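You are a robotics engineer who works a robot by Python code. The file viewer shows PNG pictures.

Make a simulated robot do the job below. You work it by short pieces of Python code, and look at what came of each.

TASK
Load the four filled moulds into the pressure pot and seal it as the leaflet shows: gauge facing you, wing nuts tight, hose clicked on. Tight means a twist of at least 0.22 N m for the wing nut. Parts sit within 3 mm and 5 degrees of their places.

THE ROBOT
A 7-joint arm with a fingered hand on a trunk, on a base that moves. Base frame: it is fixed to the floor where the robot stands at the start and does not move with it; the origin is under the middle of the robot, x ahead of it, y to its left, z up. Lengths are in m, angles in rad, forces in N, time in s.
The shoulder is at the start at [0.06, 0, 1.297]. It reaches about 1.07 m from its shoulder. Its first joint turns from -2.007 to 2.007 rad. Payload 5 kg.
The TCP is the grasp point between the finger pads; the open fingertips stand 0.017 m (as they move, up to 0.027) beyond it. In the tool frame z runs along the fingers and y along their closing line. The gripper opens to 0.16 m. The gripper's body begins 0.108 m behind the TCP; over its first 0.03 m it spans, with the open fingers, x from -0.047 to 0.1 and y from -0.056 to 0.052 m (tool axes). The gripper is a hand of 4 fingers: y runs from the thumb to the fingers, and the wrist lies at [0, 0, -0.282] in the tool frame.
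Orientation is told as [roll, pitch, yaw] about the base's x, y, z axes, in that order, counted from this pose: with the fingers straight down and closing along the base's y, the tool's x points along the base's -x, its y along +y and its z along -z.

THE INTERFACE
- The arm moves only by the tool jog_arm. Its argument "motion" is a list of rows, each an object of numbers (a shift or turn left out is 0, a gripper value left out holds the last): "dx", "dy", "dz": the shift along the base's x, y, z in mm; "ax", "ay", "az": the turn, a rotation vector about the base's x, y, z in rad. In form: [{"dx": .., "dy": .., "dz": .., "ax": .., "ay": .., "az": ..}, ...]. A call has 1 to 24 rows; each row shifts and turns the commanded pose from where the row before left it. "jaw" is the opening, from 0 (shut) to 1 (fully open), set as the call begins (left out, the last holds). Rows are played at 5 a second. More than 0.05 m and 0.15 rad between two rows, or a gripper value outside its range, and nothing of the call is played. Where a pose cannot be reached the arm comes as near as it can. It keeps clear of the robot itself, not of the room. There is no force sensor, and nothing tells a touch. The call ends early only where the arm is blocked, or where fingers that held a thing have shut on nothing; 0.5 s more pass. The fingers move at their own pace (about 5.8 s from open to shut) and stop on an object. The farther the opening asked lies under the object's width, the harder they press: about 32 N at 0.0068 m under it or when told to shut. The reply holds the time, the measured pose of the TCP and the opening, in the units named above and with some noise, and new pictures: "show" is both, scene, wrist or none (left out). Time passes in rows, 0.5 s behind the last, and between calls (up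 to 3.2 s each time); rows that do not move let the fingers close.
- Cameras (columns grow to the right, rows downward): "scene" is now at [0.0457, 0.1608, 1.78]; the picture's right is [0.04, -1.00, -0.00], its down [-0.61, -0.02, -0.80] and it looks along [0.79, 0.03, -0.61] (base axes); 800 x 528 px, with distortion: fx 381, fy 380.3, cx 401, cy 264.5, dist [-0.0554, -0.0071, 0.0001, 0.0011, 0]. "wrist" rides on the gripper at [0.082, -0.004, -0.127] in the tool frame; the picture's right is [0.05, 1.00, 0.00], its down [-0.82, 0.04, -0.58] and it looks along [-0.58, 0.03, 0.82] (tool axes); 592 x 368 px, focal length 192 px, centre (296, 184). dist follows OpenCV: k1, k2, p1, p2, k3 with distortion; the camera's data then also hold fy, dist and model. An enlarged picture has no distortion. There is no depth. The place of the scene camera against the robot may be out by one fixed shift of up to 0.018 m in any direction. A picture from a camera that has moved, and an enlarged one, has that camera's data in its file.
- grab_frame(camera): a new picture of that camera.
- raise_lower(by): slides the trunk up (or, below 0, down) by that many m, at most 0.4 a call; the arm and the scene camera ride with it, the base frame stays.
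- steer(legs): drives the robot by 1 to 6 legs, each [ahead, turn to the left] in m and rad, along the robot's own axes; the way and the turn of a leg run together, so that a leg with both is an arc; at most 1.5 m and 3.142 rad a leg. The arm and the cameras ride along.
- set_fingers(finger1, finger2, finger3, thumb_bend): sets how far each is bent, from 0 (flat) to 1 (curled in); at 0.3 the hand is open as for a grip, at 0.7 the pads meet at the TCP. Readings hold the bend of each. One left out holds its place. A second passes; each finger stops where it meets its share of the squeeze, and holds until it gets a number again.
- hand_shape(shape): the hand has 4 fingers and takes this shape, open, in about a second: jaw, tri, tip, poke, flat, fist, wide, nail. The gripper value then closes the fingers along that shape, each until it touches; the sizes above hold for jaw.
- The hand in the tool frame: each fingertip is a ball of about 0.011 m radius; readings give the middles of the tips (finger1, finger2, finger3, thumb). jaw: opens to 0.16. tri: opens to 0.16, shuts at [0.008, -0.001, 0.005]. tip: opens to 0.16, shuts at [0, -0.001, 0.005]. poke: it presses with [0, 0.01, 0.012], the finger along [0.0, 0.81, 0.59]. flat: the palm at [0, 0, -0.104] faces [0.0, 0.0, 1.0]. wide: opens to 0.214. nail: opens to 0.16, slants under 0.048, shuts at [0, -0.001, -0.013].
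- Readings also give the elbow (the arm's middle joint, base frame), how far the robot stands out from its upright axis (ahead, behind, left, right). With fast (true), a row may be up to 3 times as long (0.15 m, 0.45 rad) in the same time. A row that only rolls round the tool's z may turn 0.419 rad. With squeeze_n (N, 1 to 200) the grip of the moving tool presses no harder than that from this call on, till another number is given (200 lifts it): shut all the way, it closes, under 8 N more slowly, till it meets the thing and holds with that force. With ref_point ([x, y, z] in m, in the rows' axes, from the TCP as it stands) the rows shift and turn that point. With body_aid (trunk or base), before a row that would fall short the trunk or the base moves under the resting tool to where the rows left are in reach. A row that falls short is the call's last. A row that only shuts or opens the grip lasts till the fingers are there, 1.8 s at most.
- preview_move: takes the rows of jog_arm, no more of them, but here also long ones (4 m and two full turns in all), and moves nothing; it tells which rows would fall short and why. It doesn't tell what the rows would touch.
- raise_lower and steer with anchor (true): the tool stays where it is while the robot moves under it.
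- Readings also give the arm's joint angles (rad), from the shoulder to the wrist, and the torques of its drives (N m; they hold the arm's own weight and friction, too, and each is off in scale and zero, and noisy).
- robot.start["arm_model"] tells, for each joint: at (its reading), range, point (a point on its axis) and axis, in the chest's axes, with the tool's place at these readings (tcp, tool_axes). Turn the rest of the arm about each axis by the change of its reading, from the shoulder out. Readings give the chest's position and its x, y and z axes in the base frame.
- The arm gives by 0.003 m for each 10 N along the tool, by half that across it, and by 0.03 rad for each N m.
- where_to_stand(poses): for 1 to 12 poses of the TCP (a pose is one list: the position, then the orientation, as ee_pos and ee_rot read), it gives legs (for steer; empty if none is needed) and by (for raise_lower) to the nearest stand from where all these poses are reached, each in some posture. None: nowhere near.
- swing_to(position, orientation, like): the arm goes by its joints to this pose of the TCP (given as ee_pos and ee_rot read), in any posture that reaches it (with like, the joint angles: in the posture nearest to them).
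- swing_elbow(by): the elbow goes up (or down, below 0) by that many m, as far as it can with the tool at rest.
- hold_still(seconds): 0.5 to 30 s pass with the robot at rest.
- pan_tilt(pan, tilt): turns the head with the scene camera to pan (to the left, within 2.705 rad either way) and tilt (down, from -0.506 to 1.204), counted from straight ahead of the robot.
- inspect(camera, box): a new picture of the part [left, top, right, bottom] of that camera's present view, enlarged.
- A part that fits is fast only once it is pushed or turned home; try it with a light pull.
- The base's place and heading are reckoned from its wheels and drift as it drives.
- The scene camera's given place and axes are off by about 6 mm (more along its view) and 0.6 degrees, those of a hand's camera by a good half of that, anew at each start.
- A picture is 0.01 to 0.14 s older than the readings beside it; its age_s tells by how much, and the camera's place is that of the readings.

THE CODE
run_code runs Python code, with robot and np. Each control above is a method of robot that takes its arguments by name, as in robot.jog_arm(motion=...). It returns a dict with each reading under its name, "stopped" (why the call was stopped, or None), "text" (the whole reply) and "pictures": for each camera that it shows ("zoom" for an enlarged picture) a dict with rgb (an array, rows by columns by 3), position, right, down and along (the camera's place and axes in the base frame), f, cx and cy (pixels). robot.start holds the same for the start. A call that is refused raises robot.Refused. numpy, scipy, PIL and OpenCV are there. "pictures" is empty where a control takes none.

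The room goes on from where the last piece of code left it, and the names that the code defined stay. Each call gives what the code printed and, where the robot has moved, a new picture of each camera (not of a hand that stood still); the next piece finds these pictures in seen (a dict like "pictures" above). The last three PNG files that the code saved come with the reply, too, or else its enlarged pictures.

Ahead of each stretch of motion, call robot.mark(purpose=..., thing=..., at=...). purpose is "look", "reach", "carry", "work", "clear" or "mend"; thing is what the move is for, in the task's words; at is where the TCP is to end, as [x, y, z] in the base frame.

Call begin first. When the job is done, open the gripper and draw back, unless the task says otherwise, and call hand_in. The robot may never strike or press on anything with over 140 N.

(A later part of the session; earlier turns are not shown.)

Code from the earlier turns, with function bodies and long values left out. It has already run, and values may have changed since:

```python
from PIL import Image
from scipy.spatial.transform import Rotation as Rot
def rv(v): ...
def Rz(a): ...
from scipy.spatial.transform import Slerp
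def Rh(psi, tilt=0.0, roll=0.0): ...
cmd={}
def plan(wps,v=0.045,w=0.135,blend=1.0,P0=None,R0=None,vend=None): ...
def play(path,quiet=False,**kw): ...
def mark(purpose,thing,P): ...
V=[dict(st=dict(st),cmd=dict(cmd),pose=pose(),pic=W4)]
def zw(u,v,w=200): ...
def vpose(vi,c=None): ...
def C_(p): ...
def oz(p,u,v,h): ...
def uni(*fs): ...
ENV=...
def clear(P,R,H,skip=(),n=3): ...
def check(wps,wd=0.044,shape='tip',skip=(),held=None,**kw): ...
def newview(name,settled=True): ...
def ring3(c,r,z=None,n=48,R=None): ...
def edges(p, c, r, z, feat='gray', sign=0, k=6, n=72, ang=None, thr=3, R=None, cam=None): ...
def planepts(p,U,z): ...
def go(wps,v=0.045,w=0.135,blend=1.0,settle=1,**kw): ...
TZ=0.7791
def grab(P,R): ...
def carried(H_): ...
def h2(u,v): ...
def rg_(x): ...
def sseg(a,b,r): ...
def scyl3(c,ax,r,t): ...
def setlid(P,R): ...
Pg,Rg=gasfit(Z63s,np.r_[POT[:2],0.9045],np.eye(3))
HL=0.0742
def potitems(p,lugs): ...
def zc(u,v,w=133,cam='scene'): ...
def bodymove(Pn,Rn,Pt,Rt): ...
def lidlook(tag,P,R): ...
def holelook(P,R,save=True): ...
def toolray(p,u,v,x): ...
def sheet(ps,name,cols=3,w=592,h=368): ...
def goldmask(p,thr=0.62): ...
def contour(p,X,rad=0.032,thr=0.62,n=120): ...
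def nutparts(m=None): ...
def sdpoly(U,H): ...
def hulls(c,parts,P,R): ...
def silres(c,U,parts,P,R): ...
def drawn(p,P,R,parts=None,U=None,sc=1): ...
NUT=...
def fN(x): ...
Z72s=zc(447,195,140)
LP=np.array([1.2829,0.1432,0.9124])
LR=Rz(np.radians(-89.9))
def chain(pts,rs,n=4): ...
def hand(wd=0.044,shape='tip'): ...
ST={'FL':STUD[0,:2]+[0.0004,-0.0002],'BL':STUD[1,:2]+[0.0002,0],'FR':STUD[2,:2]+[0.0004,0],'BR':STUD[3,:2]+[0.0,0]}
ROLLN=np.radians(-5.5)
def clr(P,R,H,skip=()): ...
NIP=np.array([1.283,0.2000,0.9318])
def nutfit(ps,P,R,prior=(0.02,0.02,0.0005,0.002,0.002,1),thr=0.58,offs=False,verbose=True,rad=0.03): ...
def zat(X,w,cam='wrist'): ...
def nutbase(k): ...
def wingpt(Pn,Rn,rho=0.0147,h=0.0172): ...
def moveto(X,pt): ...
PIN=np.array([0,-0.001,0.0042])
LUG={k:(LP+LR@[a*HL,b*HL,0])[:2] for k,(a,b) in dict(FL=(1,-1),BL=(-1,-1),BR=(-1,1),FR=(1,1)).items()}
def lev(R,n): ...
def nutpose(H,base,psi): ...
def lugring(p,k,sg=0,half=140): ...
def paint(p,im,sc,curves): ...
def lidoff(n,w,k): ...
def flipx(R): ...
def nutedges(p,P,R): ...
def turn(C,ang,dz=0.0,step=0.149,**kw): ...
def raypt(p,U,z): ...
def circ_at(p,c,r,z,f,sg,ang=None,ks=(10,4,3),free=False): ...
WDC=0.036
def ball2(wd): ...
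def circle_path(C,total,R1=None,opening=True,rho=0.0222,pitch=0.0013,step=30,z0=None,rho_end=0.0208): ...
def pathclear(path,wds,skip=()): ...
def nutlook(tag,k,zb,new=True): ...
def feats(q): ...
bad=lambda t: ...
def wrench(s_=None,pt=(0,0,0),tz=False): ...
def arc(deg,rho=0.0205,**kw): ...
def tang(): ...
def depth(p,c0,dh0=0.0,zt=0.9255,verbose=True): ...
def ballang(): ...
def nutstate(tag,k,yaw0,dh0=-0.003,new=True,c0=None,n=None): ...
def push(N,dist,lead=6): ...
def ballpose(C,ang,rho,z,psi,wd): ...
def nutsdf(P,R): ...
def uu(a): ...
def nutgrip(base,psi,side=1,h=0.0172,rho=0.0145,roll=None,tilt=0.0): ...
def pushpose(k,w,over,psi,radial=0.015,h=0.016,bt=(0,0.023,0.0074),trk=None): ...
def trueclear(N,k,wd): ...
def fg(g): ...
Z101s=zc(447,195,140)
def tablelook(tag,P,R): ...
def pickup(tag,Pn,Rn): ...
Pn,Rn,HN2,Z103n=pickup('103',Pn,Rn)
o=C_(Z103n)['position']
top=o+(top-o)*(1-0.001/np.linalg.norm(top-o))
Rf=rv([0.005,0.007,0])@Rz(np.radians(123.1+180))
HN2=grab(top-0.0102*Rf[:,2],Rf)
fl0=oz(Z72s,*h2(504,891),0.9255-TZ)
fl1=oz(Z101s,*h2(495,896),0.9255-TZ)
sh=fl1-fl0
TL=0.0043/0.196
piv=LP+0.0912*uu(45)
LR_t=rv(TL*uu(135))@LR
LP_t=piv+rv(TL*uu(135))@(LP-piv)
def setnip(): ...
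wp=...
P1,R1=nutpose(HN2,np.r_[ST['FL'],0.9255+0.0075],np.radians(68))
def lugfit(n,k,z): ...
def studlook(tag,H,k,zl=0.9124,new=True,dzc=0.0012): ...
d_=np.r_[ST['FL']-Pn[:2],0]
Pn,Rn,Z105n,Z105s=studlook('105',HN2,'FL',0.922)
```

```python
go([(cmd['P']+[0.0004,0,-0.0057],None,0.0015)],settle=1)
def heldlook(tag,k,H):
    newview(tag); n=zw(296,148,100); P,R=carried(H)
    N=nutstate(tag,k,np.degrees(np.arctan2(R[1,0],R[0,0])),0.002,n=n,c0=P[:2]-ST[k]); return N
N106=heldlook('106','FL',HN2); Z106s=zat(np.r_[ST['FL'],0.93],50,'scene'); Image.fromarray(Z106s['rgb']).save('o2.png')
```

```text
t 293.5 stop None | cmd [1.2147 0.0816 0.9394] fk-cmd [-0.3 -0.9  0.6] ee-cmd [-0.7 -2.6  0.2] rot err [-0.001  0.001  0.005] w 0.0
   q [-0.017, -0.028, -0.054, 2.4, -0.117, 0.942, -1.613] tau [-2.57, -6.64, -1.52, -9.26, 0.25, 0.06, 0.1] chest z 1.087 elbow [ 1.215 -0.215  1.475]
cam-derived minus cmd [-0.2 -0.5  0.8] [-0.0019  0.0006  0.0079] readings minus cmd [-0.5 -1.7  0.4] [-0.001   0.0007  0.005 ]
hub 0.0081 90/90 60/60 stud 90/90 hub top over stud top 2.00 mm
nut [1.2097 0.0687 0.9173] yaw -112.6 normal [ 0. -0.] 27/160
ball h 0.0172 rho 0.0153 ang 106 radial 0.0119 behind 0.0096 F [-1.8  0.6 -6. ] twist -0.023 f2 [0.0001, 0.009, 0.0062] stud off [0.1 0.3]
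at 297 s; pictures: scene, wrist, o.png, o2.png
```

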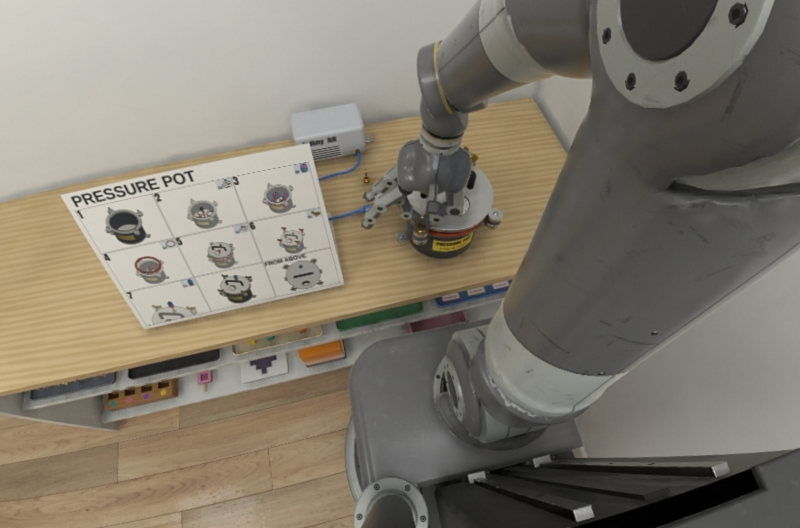

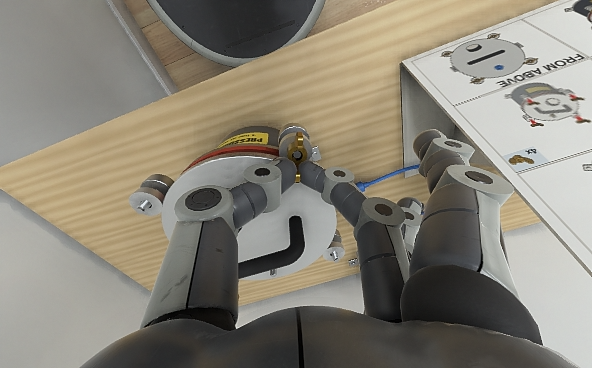

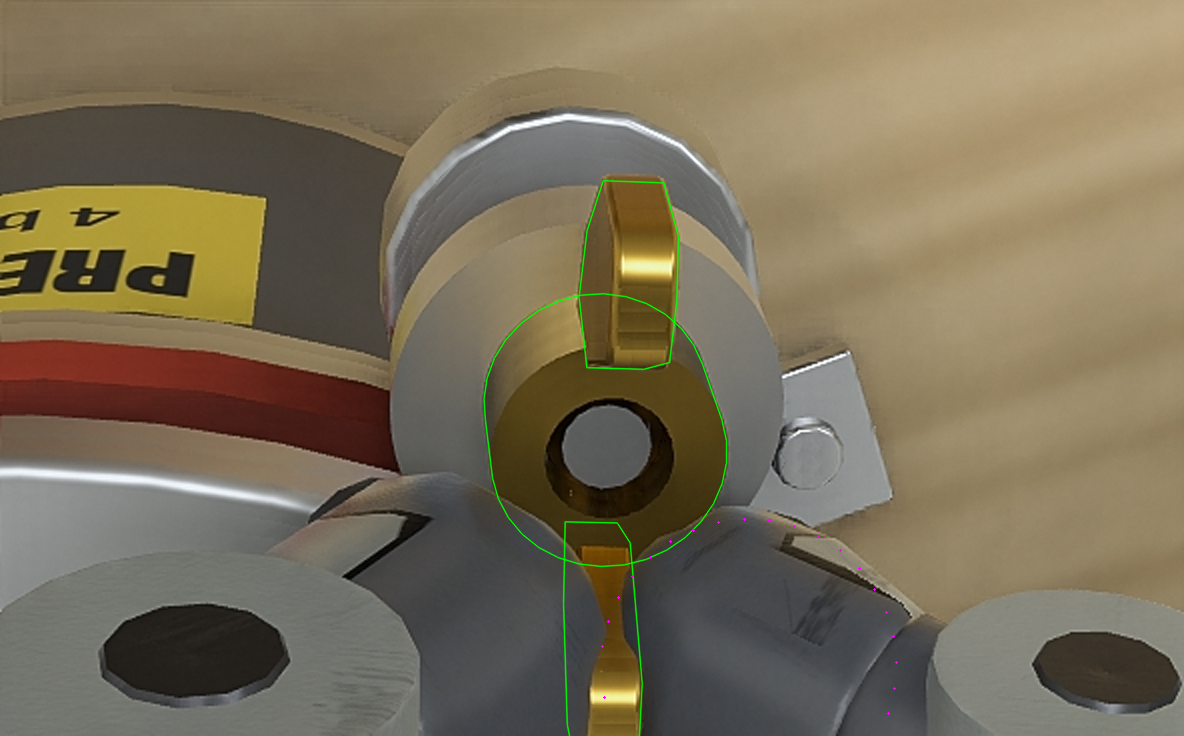

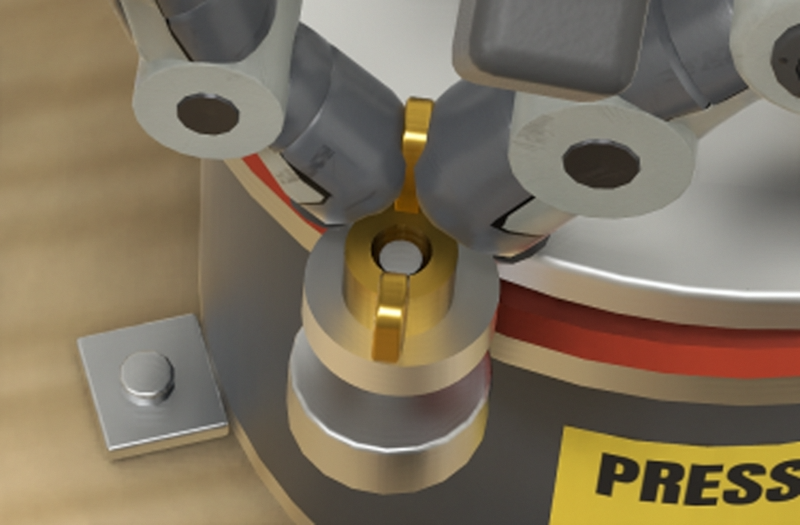

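```python
def circle_path(C,total,R1=None,opening=True,rho=0.0205,pitch=0.00125,step=30,z0=None,rho_end=0.019,P0=None,R0=None,wd0=None):
    P0_,R0_=(cmd['P'].copy(),cmd['R'].copy()) if P0 is None else (P0,R0); R1=R0_ if R1 is None else R1
    b0=P0_+R0_@ball2(0.0 if opening else WDC); d=b0[:2]-C[:2]; th0=np.degrees(np.arctan2(d[1],d[0])); r0=np.linalg.norm(d)
    z1=b0[2] if z0 is None else z0
    an=list(np.cumsum([2,3,4,6,10,16,24])) if opening else [step*0.6]
    an=[a for a in an if a<total]
    rest=total-(an[-1] if an else 0); n=max(1,int(np.ceil(rest/step))); an+=list((an[-1] if an else 0)+rest*np.arange(1,n+1)/n)
    sl=Slerp([0,1],Rot.from_matrix([R0_,R1])); path=[]; wds=[]
    for i,a in enumerate(an):
        wd=min(WDC,0.0275*0.2*(i+1)) if opening else WDC; f=min(1,(i+1)/(7 if opening else 2))
        r_=r0+(rho-r0)*f**2 if i<len(an)-1 else rho_end
        R=sl(min(1,f*1.5)).as_matrix(); b=np.r_[C[:2]+r_*np.array([np.cos(np.radians(th0-a)),np.sin(np.radians(th0-a))]),b0[2]+(z1-b0[2])*min(1,2*f)-pitch*a/360]
        path.append((b-R@ball2(wd),R)); wds.append(wd)
    return path,wds,th0
def turnpath(C,ang,dz=0.0,step=0.149):
    n=int(np.ceil(abs(ang)/step)); P0_,R0_=cmd['P'].copy(),cmd['R'].copy(); C=np.array(C,float)
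    return [(C+Rz(-ang*t)@(P0_-C)+[0,0,dz*t],Rz(-ang*t)@R0_) for t in np.arange(1,n+1)/n]
CN=cmd['P']+cmd['R']@HN2[0]; print(CN-np.r_[ST['FL'],0.9173],(cmd['P']+cmd['R']@ball2(0)))
tp=turnpath(CN,np.radians(43))
CC=np.r_[ST['FL']+[0.001,0.001],0]
for ps in (30,38,45):
    path,wds,th0=circle_path(CC,690,Rh(np.radians(ps),0,0),P0=tp[-1][0],R0=tp[-1][1],z0=0.9173+0.0175+0.0013); print(ps,th0,end=' '); pathclear(path,wds,skip=('stFL','gasket','pot'))
```

```text
[0.0005 0.0009 0.001 ] [1.2046 0.0854 0.9341]
30 67.3490377269458 28 rows [(2, 'handle', 'f3', 18), (7, 'lid', 'th', 0), (24, 'gauge', 'th', 2), (27, 'stBL', 'f3', 0), (63, 'leaflet', 'f1', 12), (66, 'nipple', 'f3', 17)]
38 67.3490377269458 28 rows [(7, 'lid', 'th', 0), (10, 'handle', 'f3', 18), (19, 'gauge', 'th', 3), (28, 'stBL', 'f3', 0), (57, 'leaflet', 'f1', 13), (74, 'rackin', 'f2', 17)]
45 67.3490377269458 28 rows [(7, 'lid', 'th', 0), (14, 'gauge', 'th', 4), (18, 'handle', 'f3', 18), (29, 'stBL', 'f3', 0), (55, 'leaflet', 'f1', 13), (74, 'rackin', 'f2', 17)]
at 297 s; pictures: none, as the robot has not moved
```

```python
path,wds,th0=circle_path(CC,690,Rh(np.radians(47),0,0),P0=tp[-1][0],R0=tp[-1][1],z0=0.9361)
mark('work','wing nut',path[-1][0])
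play(tp,quiet=True); play(path,jaw=WDC/0.16,squeeze_n=200)
OFFW=np.array([0.0,0.0003])
N107=nutstate('107','FL',ballang()-35,-0.0005); Z107s=zat(np.r_[ST['FL'],0.93],50,'scene'); Image.fromarray(Z107s['rgb']).save('o2.png')
```

```text
t 306.9 stop None | cmd [1.2289 0.0689 0.9399] fk-cmd [-1.7  0.3 -0.4] ee-cmd [-2.1  0.3 -0.8] rot err [0.002 0.003 0.   ] w 0.0366
   q [-0.003, -0.08, 0.0, 2.452, -0.23, 0.894, -1.101] tau [-0.69, -7.54, -2.7, -10.22, -0.53, 0.02, 0.17] chest z 1.0876 elbow [ 1.214 -0.234  1.476]
cam-derived minus cmd [-1.3 -0.8 -0.6] [0.0024 0.0022 0.0019] readings minus cmd [-1.9  0.3 -0.6] [0.0019 0.0032 0.0002]
hub 0.0082 90/90 70/70 stud 90/90 hub top over stud top 0.26 mm
nut [1.2108 0.0696 0.9148] yaw 75.6 normal [ 0. -0.] 41/160
ball h 0.0178 rho 0.0223 ang 109 radial 0.0186 behind 0.0124 F [ 2.3 -0.9  0.3] twist 0.045 f2 [0.0003, 0.0323, 0.0068] stud off [1.1 1.2]
at 307 s; pictures: scene, wrist, o.png, o2.png
```

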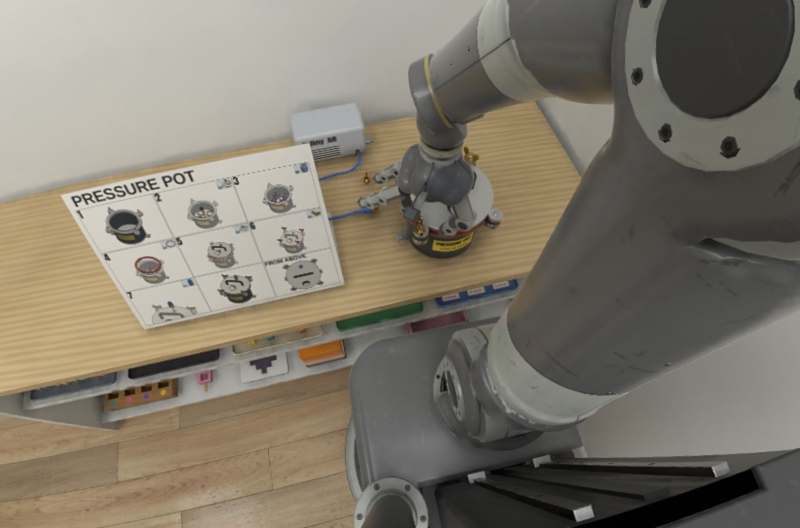

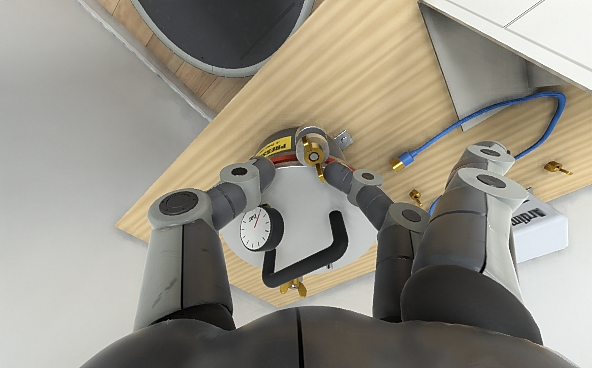

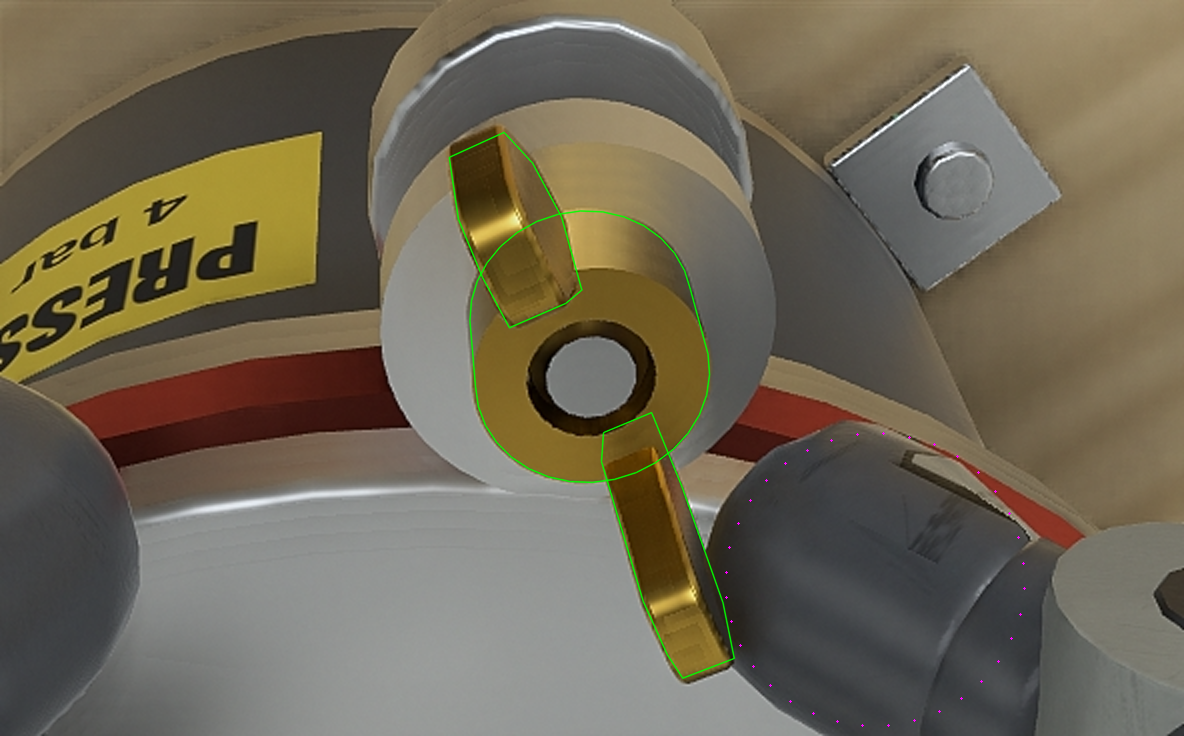

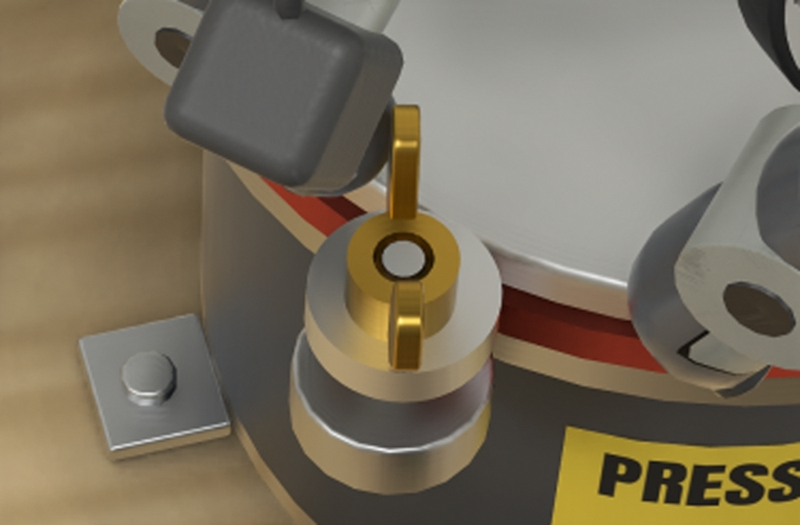

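```python
CC=np.r_[ST['FL']+[0.0018,0.0008],0]
path,wds,th0=circle_path(CC,690,opening=False,rho=0.020,rho_end=0.018)
play(path)
N108=nutstate('108','FL',ballang()-28,-0.002); Z108s=zat(np.r_[ST['FL'],0.93],50,'scene'); Image.fromarray(Z108s['rgb']).save('o2.png')
```

```text
t 312.4 stop None | cmd [1.2207 0.0638 0.9375] fk-cmd [-0.5 -1.5 -0.4] ee-cmd [-1.4 -2.3 -2. ] rot err [-0.002  0.004  0.002] w 0.0396
   q [-0.003, -0.091, 0.021, 2.471, -0.225, 0.888, -1.08] tau [-0.29, -6.34, -2.86, -11.77, -0.47, -0.55, 0.19] chest z 1.0876 elbow [ 1.216 -0.236  1.477]
cam-derived minus cmd [-1.1 -0.4  0. ] [0.0016 0.0013 0.0051] readings minus cmd [-0.9 -1.9 -1.2] [-0.0017  0.0041  0.0019]
hub 0.0081 80/80 75/75 stud 90/90 hub top over stud top -2.23 mm
nut [1.2107 0.0683 0.9133] yaw 96.8 normal [ 0. -0.] 63/160
ball h 0.0153 rho 0.0255 ang 135 radial 0.0202 behind 0.0156 F [ 2.3  2.  -1.5] twist 0.050 f2 [0.0005, 0.0361, 0.0082] stud off [ 1.1 -0. ]
at 313 s; pictures: scene, wrist, o.png, o2.png
```

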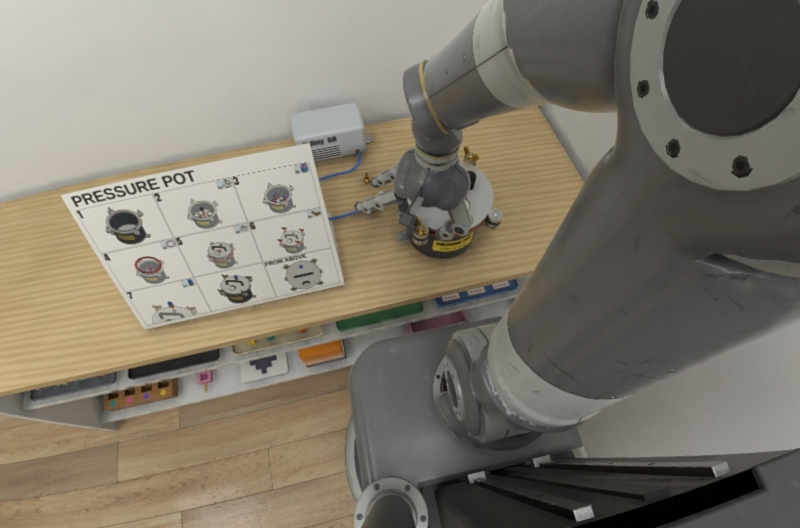

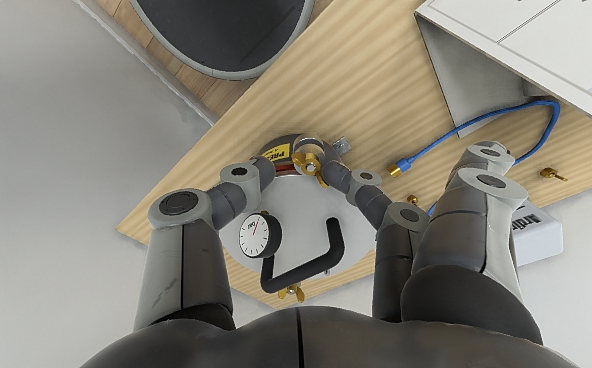

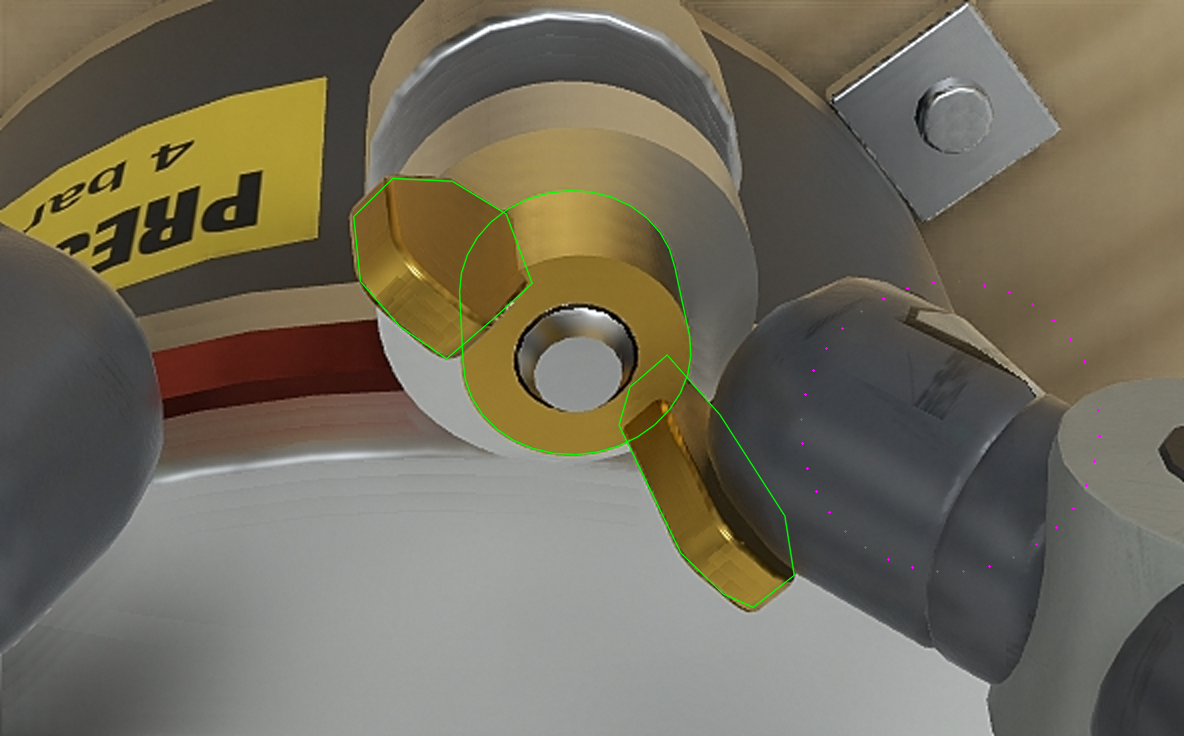

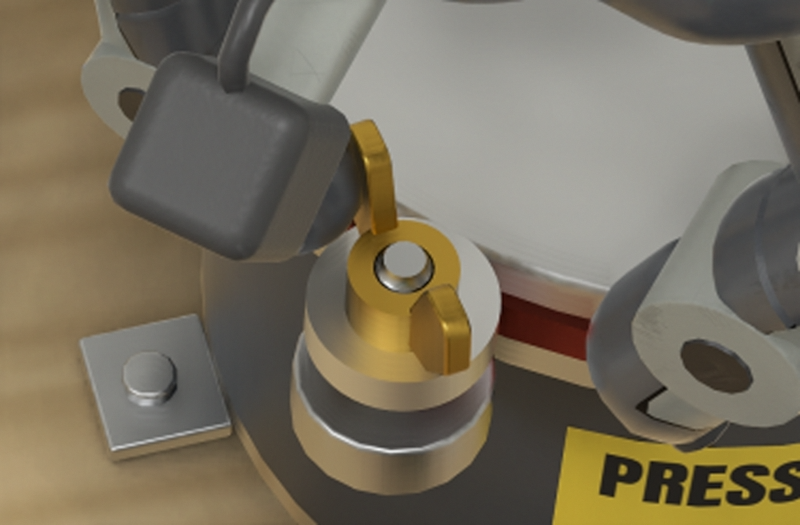

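```python
def arc(deg,rho=0.0187,step=24,**kw):
    path,wds,th0=circle_path(CC,deg,opening=False,rho=rho,rho_end=rho,step=step,pitch=0,**kw); play(path,quiet=True)
arc(135)
N109=nutstate('109','FL',ballang()-30,-0.0026); Z109s=zat(np.r_[ST['FL'],0.93],50,'scene'); Image.fromarray(Z109s['rgb']).save('o2.png')
```

```text
cam-derived minus cmd [-0.2  3.4 -0.6] [ 0.0056  0.0016 -0.0018] readings minus cmd [-0.5  3.  -0.8] [ 0.0059  0.0027 -0.0049]
hub 0.0081 48/48 81/81 stud 85/85 hub top over stud top -2.77 mm
nut [1.2105 0.0697 0.9127] yaw -23.4 normal [0. 0.] 43/160
ball h 0.0183 rho 0.0187 ang 3 radial 0.0168 behind 0.0083 F [ 0.5 -6.   0.1] twist 0.094 f2 [0.0004, 0.0287, 0.0059] stud off [0.9 1.3]
at 315 s; pictures: scene, wrist, o.png, o2.png
```

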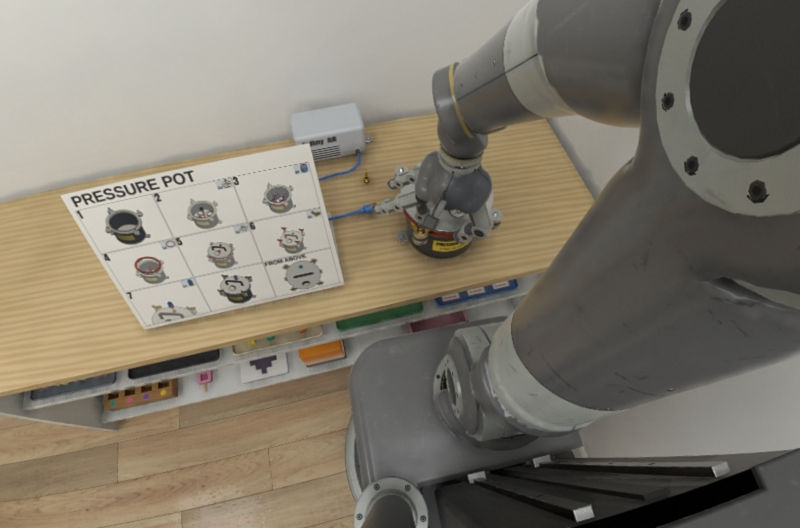

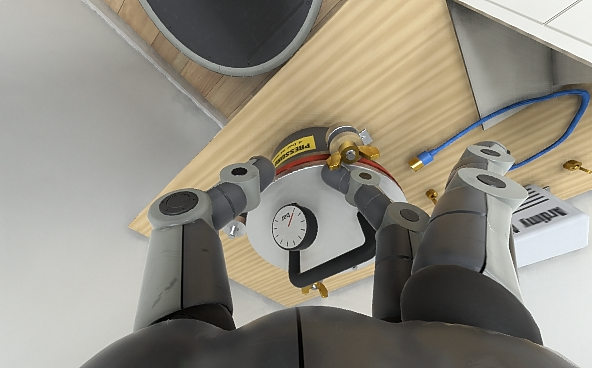

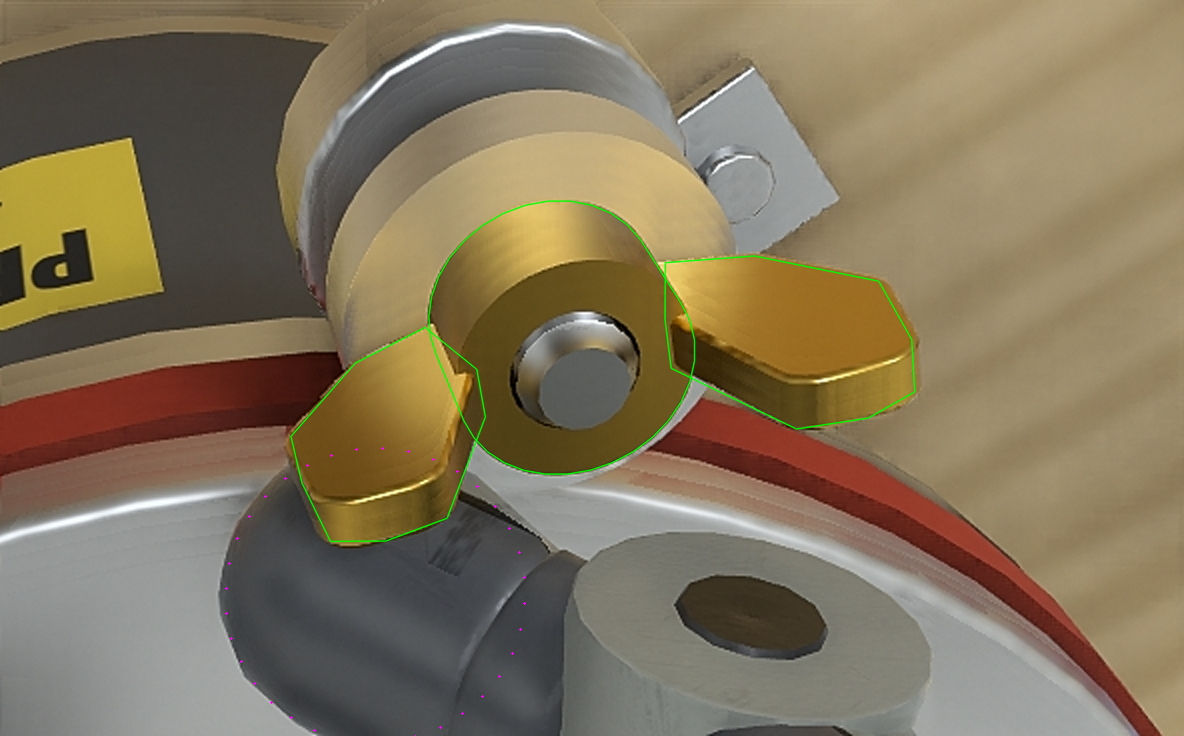

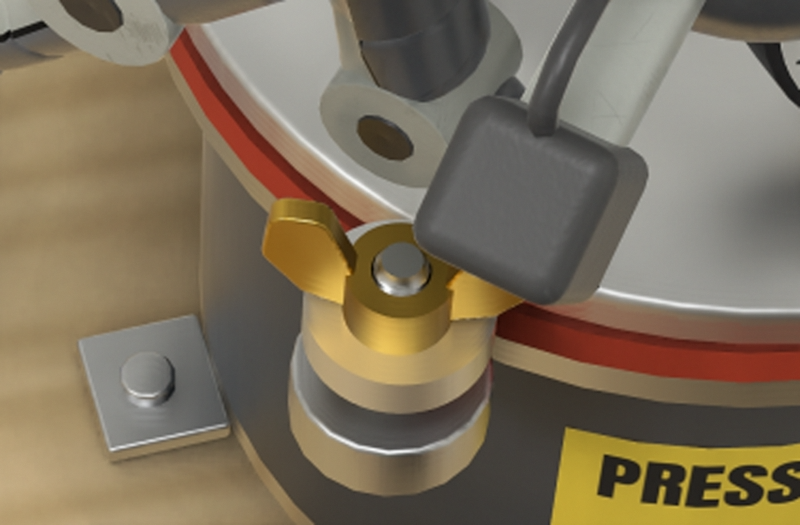

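```python
LP=np.array([1.2835,0.143,0.9124]); setlid(LP,LR); setnip()
BT=np.array([0,0.0288,0.006]); TRK=np.array([0.0018,0.0008,0.0008])
def hop(k,w_new,psi,back,lift=0.022,gap=0.005):
    Pa,Ra=pushpose(k,w_new,-gap,psi,radial=0.0155,h=0.0168,bt=BT); P0_=cmd['P']+back
    Rm=Slerp([0,1],Rot.from_matrix([cmd['R'],Ra]))
    return plan([(P0_+[0,0,0.002],None,0.006),(P0_+[0,0,lift],Rm(0.15).as_matrix(),0.012),((P0_+Pa)/2+[0,0,lift+0.005],Rm(0.5).as_matrix(),0.02),(Pa+[0,0,lift],Rm(0.85).as_matrix(),0.02),(Pa,Ra,0.009)],w=0.148)
def sweep(k,w0,w1,o0,o1,p0,p1,step=13,radial=0.0148):
    n=int(np.ceil(abs(w1-w0)/step))
    return [pushpose(k,w0+(w1-w0)*t,o0+(o1-o0)*t,p0+(p1-p0)*t,radial=radial,h=0.0168,bt=BT) for t in np.arange(0,n+1)/n]
def nutclear(path,k,w,wd=WDC):
    f=nutsdf(np.r_[ST[k],0.9124]+TRK,Rz(np.radians(w))); H=hand(wd,'tip')
    print([[int(1e3*(f(np.array(H[j])[:,:3]@R.T+P)-np.array(H[j])[:,3]).min()) for j in ('f2','th')] for P,R in path])
hp=hop('FL',156.6,75,0.005*uu(67)); sw=sweep('FL',156.6,92,0.002,0.0062,75,52)
nutclear(hp,'FL',156.6); pathclear(hp+sw,[WDC]*50,skip=('stFL','gasket','pot'))
```

```text
[[-5, 41], [-3, 41], [2, 42], [7, 41], [12, 34], [8, 24], [4, 16], [1, 12], [0, 11], [1, 10]]
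16 rows [(6, 'lid', 'f2', 10), (11, 'gauge', 'th', 10), (21, 'handle', 'f3', 0), (57, 'stBL', 'f3', 0), (61, 'leaflet', 'f3', 9), (75, 'stFR', 'th', 1)]
at 315 s; pictures: none, as the robot has not moved
```

```python
import inspect as I_
mark('work','wing nut',sw[-1][0]); play(hp+sw)
N=nutstate('110','FL',92,-0.003); trueclear(N,'FL',WDC)
```

```text
t 319.0 stop None | cmd [1.2308 0.0662 0.9358] fk-cmd [-3.5 -1.8 -1.4] ee-cmd [-5.8 -0.5 -0. ] rot err [-0.003  0.005  0.009] w 0.0369
   q [-0.019, -0.077, -0.016, 2.466, -0.229, 0.881, -1.189] tau [-0.35, -7.19, -4.05, -11.91, -1.14, -0.84, 0.27] chest z 1.0866 elbow [ 1.216 -0.232  1.475]
cam-derived minus cmd [-4.8 -0.6  0.2] [-0.0034  0.0026  0.0096] readings minus cmd [-4.7 -1.1 -0.7] [-0.0025  0.0047  0.0089]
hub 0.0082 61/61 68/68 stud 90/90 hub top over stud top -3.00 mm
nut [1.2099 0.0701 0.9123] yaw 84.7 normal [ 0. -0.] 43/160
ball h 0.0161 rho 0.0169 ang 122 radial 0.0134 behind 0.0103 F [ 5.8  2.2 -0.9] twist 0.080 f2 [0.0001, 0.0317, 0.007] stud off [0.3 1.7]
[(5, 'lid', 'f2'), (15, 'gasket', 'f2'), (20, 'gauge', 'th'), (21, 'pot', 'f2'), (47, 'handle', 'f3'), (63, 'leaflet', 'f1')]
at 319 s; pictures: scene, wrist, o.png
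```

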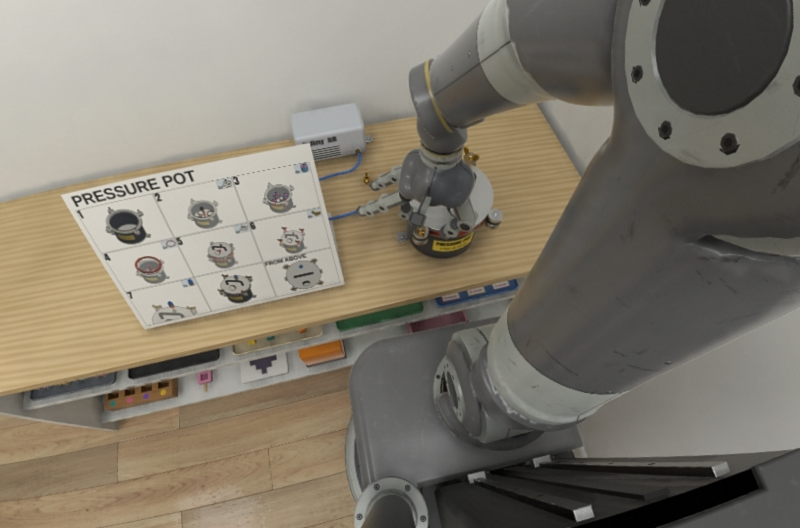

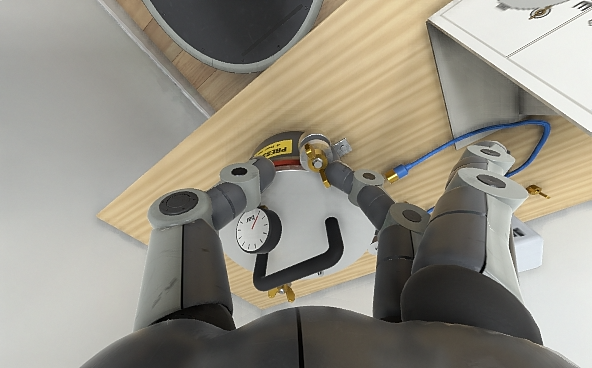

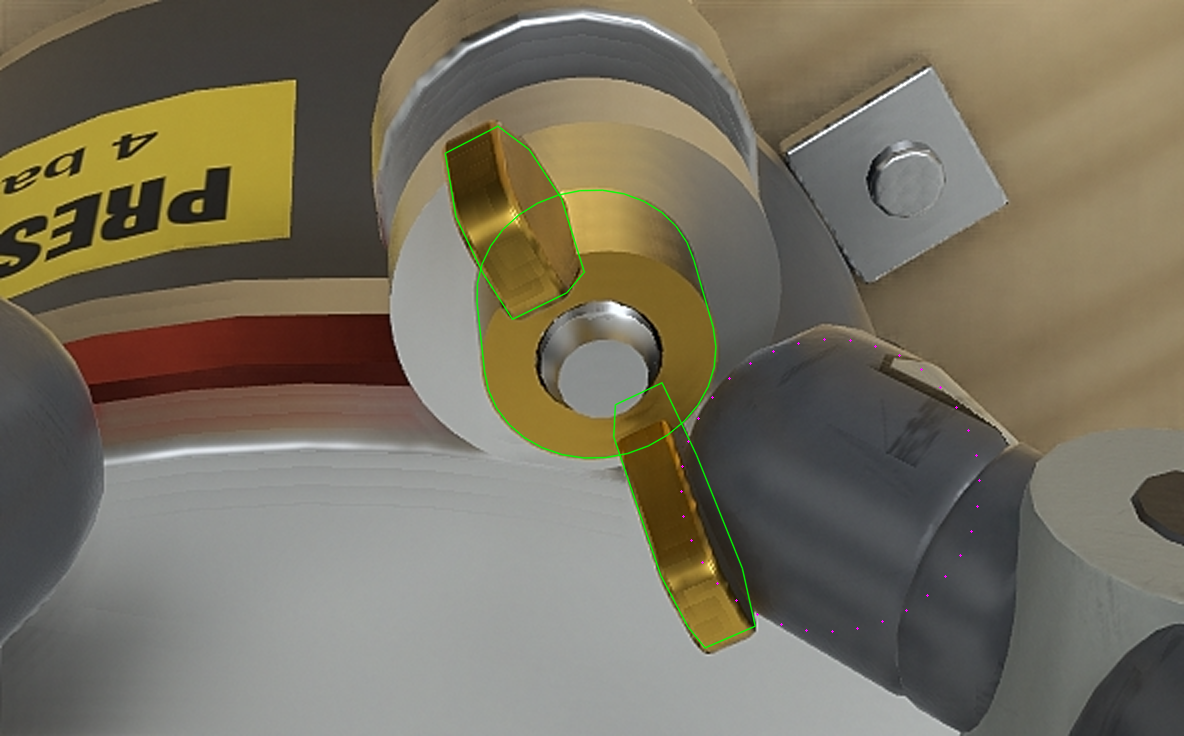

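```python
TRK=np.array((0.0022,0.0016,0.0008)); OFFW=np.array((0.0003,0.0012))
sw=sweep('FL',92,5,0.0062,0.0068,52,42)[1:]
pathclear(sw,[WDC]*len(sw),skip=('stFL','nutFL'))
```

```text
7 rows [(6, 'lid', 'f2', 0), (14, 'gasket', 'f2', 0), (14, 'gauge', 'th', 0), (18, 'handle', 'f3', 6), (18, 'pot', 'f2', 3)]
at 319 s; pictures: none, as the robot has not moved
```

```python
mark('work','wing nut',sw[-1][0]); play(sw)
N=nutstate('111','FL',5,-0.0032); trueclear(N,'FL',WDC)
```

```text
t 321.0 stop None | cmd [1.2457 0.0521 0.9358] fk-cmd [-6.4  2.7  0.5] ee-cmd [-7.4  3.1  0.7] rot err [0.009 0.004 0.017] w 0.0426
   q [0.01, -0.113, -0.031, 2.496, -0.225, 0.873, -1.066] tau [5.14, -3.42, -8.31, -5.27, -4.28, 1.23, 0.32] chest z 1.0883 elbow [ 1.218 -0.245  1.477]
cam-derived minus cmd [-6.4  3.7  1.2] [0.0074 0.0029 0.0149] readings minus cmd [-6.9  2.9  0.6] [0.0088 0.0044 0.0165]
hub 0.0082 54/54 69/69 stud 86/86 hub top over stud top -3.14 mm
nut [1.211  0.0695 0.9121] yaw -33.1 normal [-0. -0.] 12/160
ball h 0.0172 rho 0.0155 ang 88 radial 0.0081 behind -0.0132 F [ 21.  -11.4  -2.6] twist -0.032 f2 [-0.0001, 0.0404, 0.0077] stud off [1.4 1.1]
[(6, 'lid', 'f2'), (14, 'gasket', 'f2'), (21, 'pot', 'f2'), (26, 'handle', 'f3'), (28, 'gauge', 'th'), (52, 'stBL', 'f3')]
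at 321 s; pictures: scene, wrist, o.png
```

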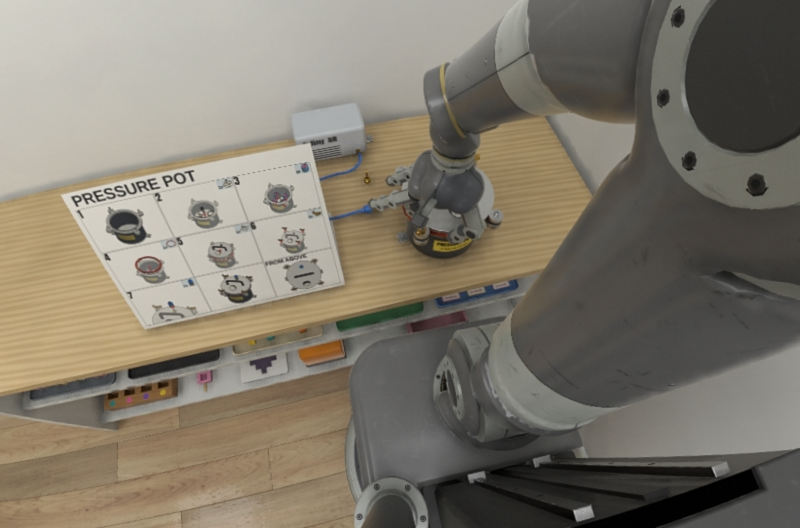

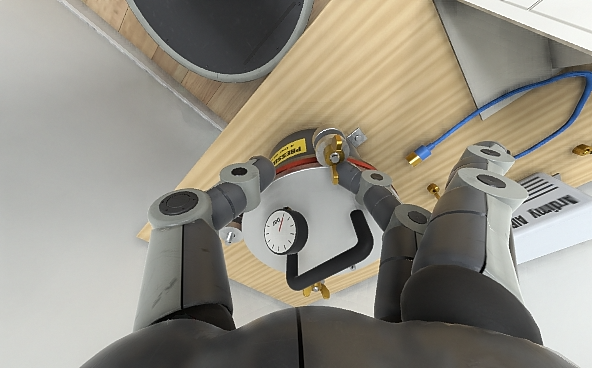

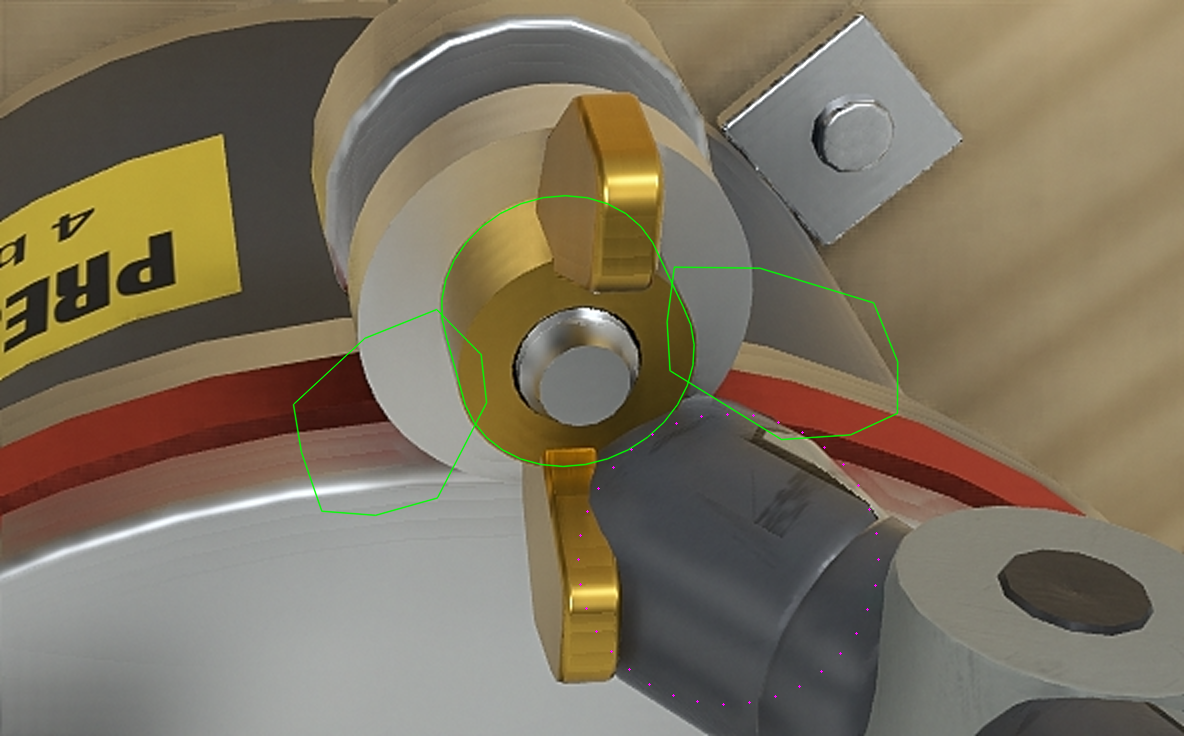

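```python
N=nutstate('111b','FL',42,-0.0032); trueclear(N,'FL',WDC)
```

```text
cam-derived minus cmd [-6.4  3.7  1.2] [0.0074 0.0029 0.0149] readings minus cmd [-6.9  2.9  0.6] [0.0088 0.0044 0.0165]
hub 0.0082 53/53 68/68 stud 86/86 hub top over stud top -3.20 mm
nut [1.2109 0.0695 0.9121] yaw 48.5 normal [ 0. -0.] 28/160
ball h 0.0171 rho 0.0155 ang 88 radial 0.0120 behind 0.0098 F [ 21.  -11.4  -2.6] twist 0.289 f2 [-0.0001, 0.0404, 0.0077] stud off [1.3 1.1]
[(6, 'lid', 'f2'), (14, 'gasket', 'f2'), (21, 'pot', 'f2'), (26, 'handle', 'f3'), (28, 'gauge', 'th'), (52, 'stBL', 'f3')]
at 321 s; pictures: o.png
```

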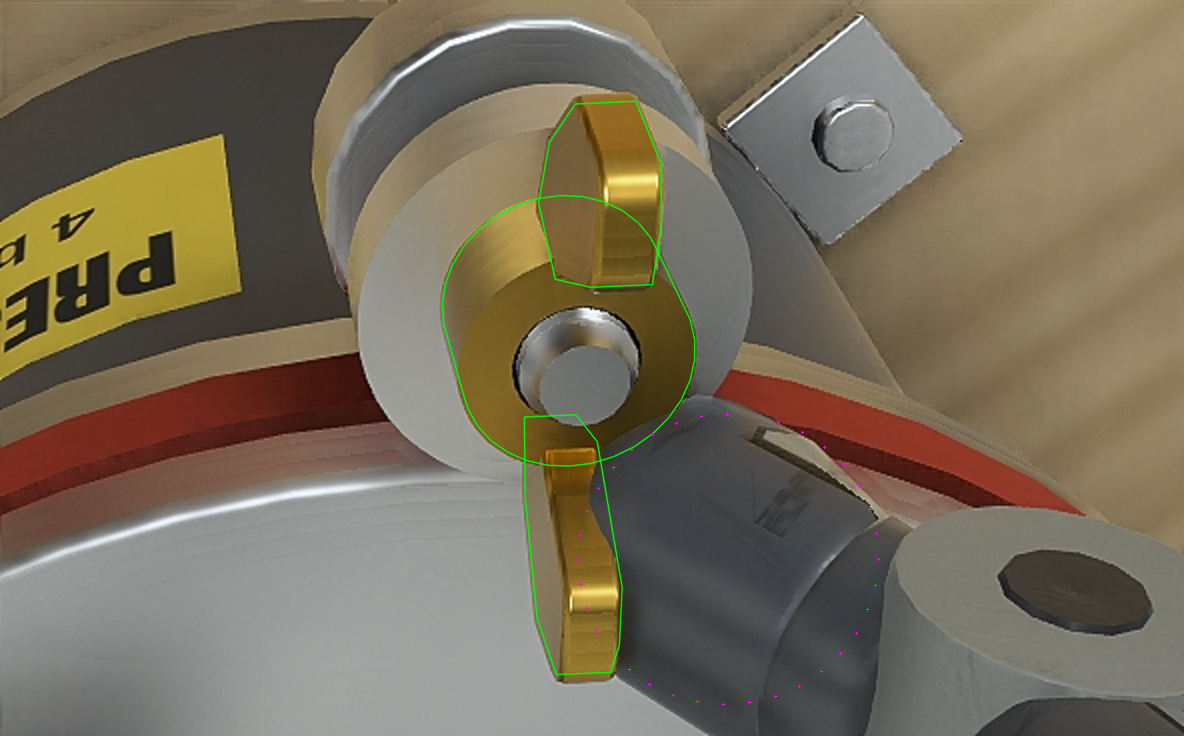

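```python
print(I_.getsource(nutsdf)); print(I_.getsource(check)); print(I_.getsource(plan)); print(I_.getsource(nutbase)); print(ENV.keys(), ROLLN, PIN)
ENV['nutFL']=nutsdf(np.r_[ST['FL']+[0.0005,0.0005],0.9121],Rz(np.radians(48.5)))
Pg,Rg=nutgrip(nutbase('nutH'),np.radians(81))
print(Pg,cmd['P'])
```

```text
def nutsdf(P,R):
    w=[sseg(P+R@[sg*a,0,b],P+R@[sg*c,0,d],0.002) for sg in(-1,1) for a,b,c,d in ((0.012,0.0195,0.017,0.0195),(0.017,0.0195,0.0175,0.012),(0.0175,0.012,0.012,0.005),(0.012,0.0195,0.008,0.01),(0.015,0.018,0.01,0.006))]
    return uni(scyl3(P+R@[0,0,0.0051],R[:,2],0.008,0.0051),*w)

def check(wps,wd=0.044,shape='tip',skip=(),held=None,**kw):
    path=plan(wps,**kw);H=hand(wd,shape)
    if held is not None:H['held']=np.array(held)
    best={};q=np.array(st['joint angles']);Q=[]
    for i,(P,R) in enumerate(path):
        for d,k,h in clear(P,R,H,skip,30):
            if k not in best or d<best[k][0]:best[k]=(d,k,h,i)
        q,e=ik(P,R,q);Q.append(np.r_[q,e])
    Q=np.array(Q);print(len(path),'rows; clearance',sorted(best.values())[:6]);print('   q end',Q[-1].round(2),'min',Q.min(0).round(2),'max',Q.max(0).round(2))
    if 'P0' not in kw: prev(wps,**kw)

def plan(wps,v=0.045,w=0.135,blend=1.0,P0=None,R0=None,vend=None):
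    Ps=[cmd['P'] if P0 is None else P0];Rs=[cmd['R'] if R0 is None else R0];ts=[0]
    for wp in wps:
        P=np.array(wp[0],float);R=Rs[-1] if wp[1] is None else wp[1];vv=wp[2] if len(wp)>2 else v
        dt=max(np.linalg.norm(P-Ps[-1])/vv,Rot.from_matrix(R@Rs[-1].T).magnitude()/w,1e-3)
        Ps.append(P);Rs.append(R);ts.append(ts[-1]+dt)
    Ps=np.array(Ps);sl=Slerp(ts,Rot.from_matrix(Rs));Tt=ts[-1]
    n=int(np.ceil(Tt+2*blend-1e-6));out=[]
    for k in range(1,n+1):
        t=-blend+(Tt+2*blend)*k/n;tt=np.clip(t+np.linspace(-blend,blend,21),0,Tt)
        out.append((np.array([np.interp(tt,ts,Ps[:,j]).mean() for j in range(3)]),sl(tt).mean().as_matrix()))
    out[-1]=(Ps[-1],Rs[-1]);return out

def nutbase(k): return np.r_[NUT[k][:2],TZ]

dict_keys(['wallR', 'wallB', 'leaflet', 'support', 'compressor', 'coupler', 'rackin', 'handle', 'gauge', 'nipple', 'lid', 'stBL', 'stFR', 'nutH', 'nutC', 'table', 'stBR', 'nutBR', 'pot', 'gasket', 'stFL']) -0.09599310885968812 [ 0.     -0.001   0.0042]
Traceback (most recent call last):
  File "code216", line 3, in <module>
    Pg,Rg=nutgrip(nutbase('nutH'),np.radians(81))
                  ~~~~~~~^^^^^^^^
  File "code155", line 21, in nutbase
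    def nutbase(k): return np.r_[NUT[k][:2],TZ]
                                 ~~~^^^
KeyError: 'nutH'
at 321 s; pictures: none, as the robot has not moved
```

```python
print(NUT)
kH=[k for k in NUT if abs(NUT[k][0]-1.148)<0.01][0]; kC=[k for k in NUT if abs(NUT[k][0]-0.946)<0.01][0]
Pg,Rg=nutgrip(nutbase(kH),np.radians(81))
print(Pg,cmd['P'])
back=np.array([-0.0135,0.0105,0])
P1=cmd['P']+back
Rm=Slerp([0,1],Rot.from_matrix([cmd['R'],Rg]))
wpsA=[(P1+[0,0,0.001],None,0.009),(P1+[-0.002,0.002,0.03],None,0.02)]
wpsB=[(np.array([1.185,0.12,0.99]),Rm(0.2).as_matrix()),(np.array([1.15,0.29,0.96]),Rm(0.8).as_matrix()),(Pg+[0,0,0.08],Rg),(Pg+[0,0,0.025],Rg,0.025)]
check(wpsA+wpsB,0.03,'tip',skip=('nutFL','stFL'))
```

```text
{'R': array([1.5497, 0.3235, 1.9912]), 'F': array([1.1197, 0.0543, 2.1593]), 'H': array([1.1483, 0.3205, 1.406 ]), 'C': array([0.9458, 0.4083, 2.1127])}
[1.15   0.3349 0.8006] [1.2457 0.0521 0.9358]
16 rows; clearance [(6, 'nutH', 'th', 15), (7, 'lid', 'f2', 0), (9, 'leaflet', 'f1', 6), (14, 'gasket', 'f2', 0), (17, 'compressor', 'f3', 13), (19, 'handle', 'f3', 0)]
   q end [-0.11  0.68 -0.    1.7  -0.09  0.86 -1.68  0.  ] min [-0.14 -0.12 -0.03  1.7  -0.27  0.86 -1.68  0.  ] max [ 0.02  0.68 -0.    2.49 -0.09  1.08 -1.03  0.  ]
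16 rows: every row is in reach
at 321 s; pictures: scene, wrist
```

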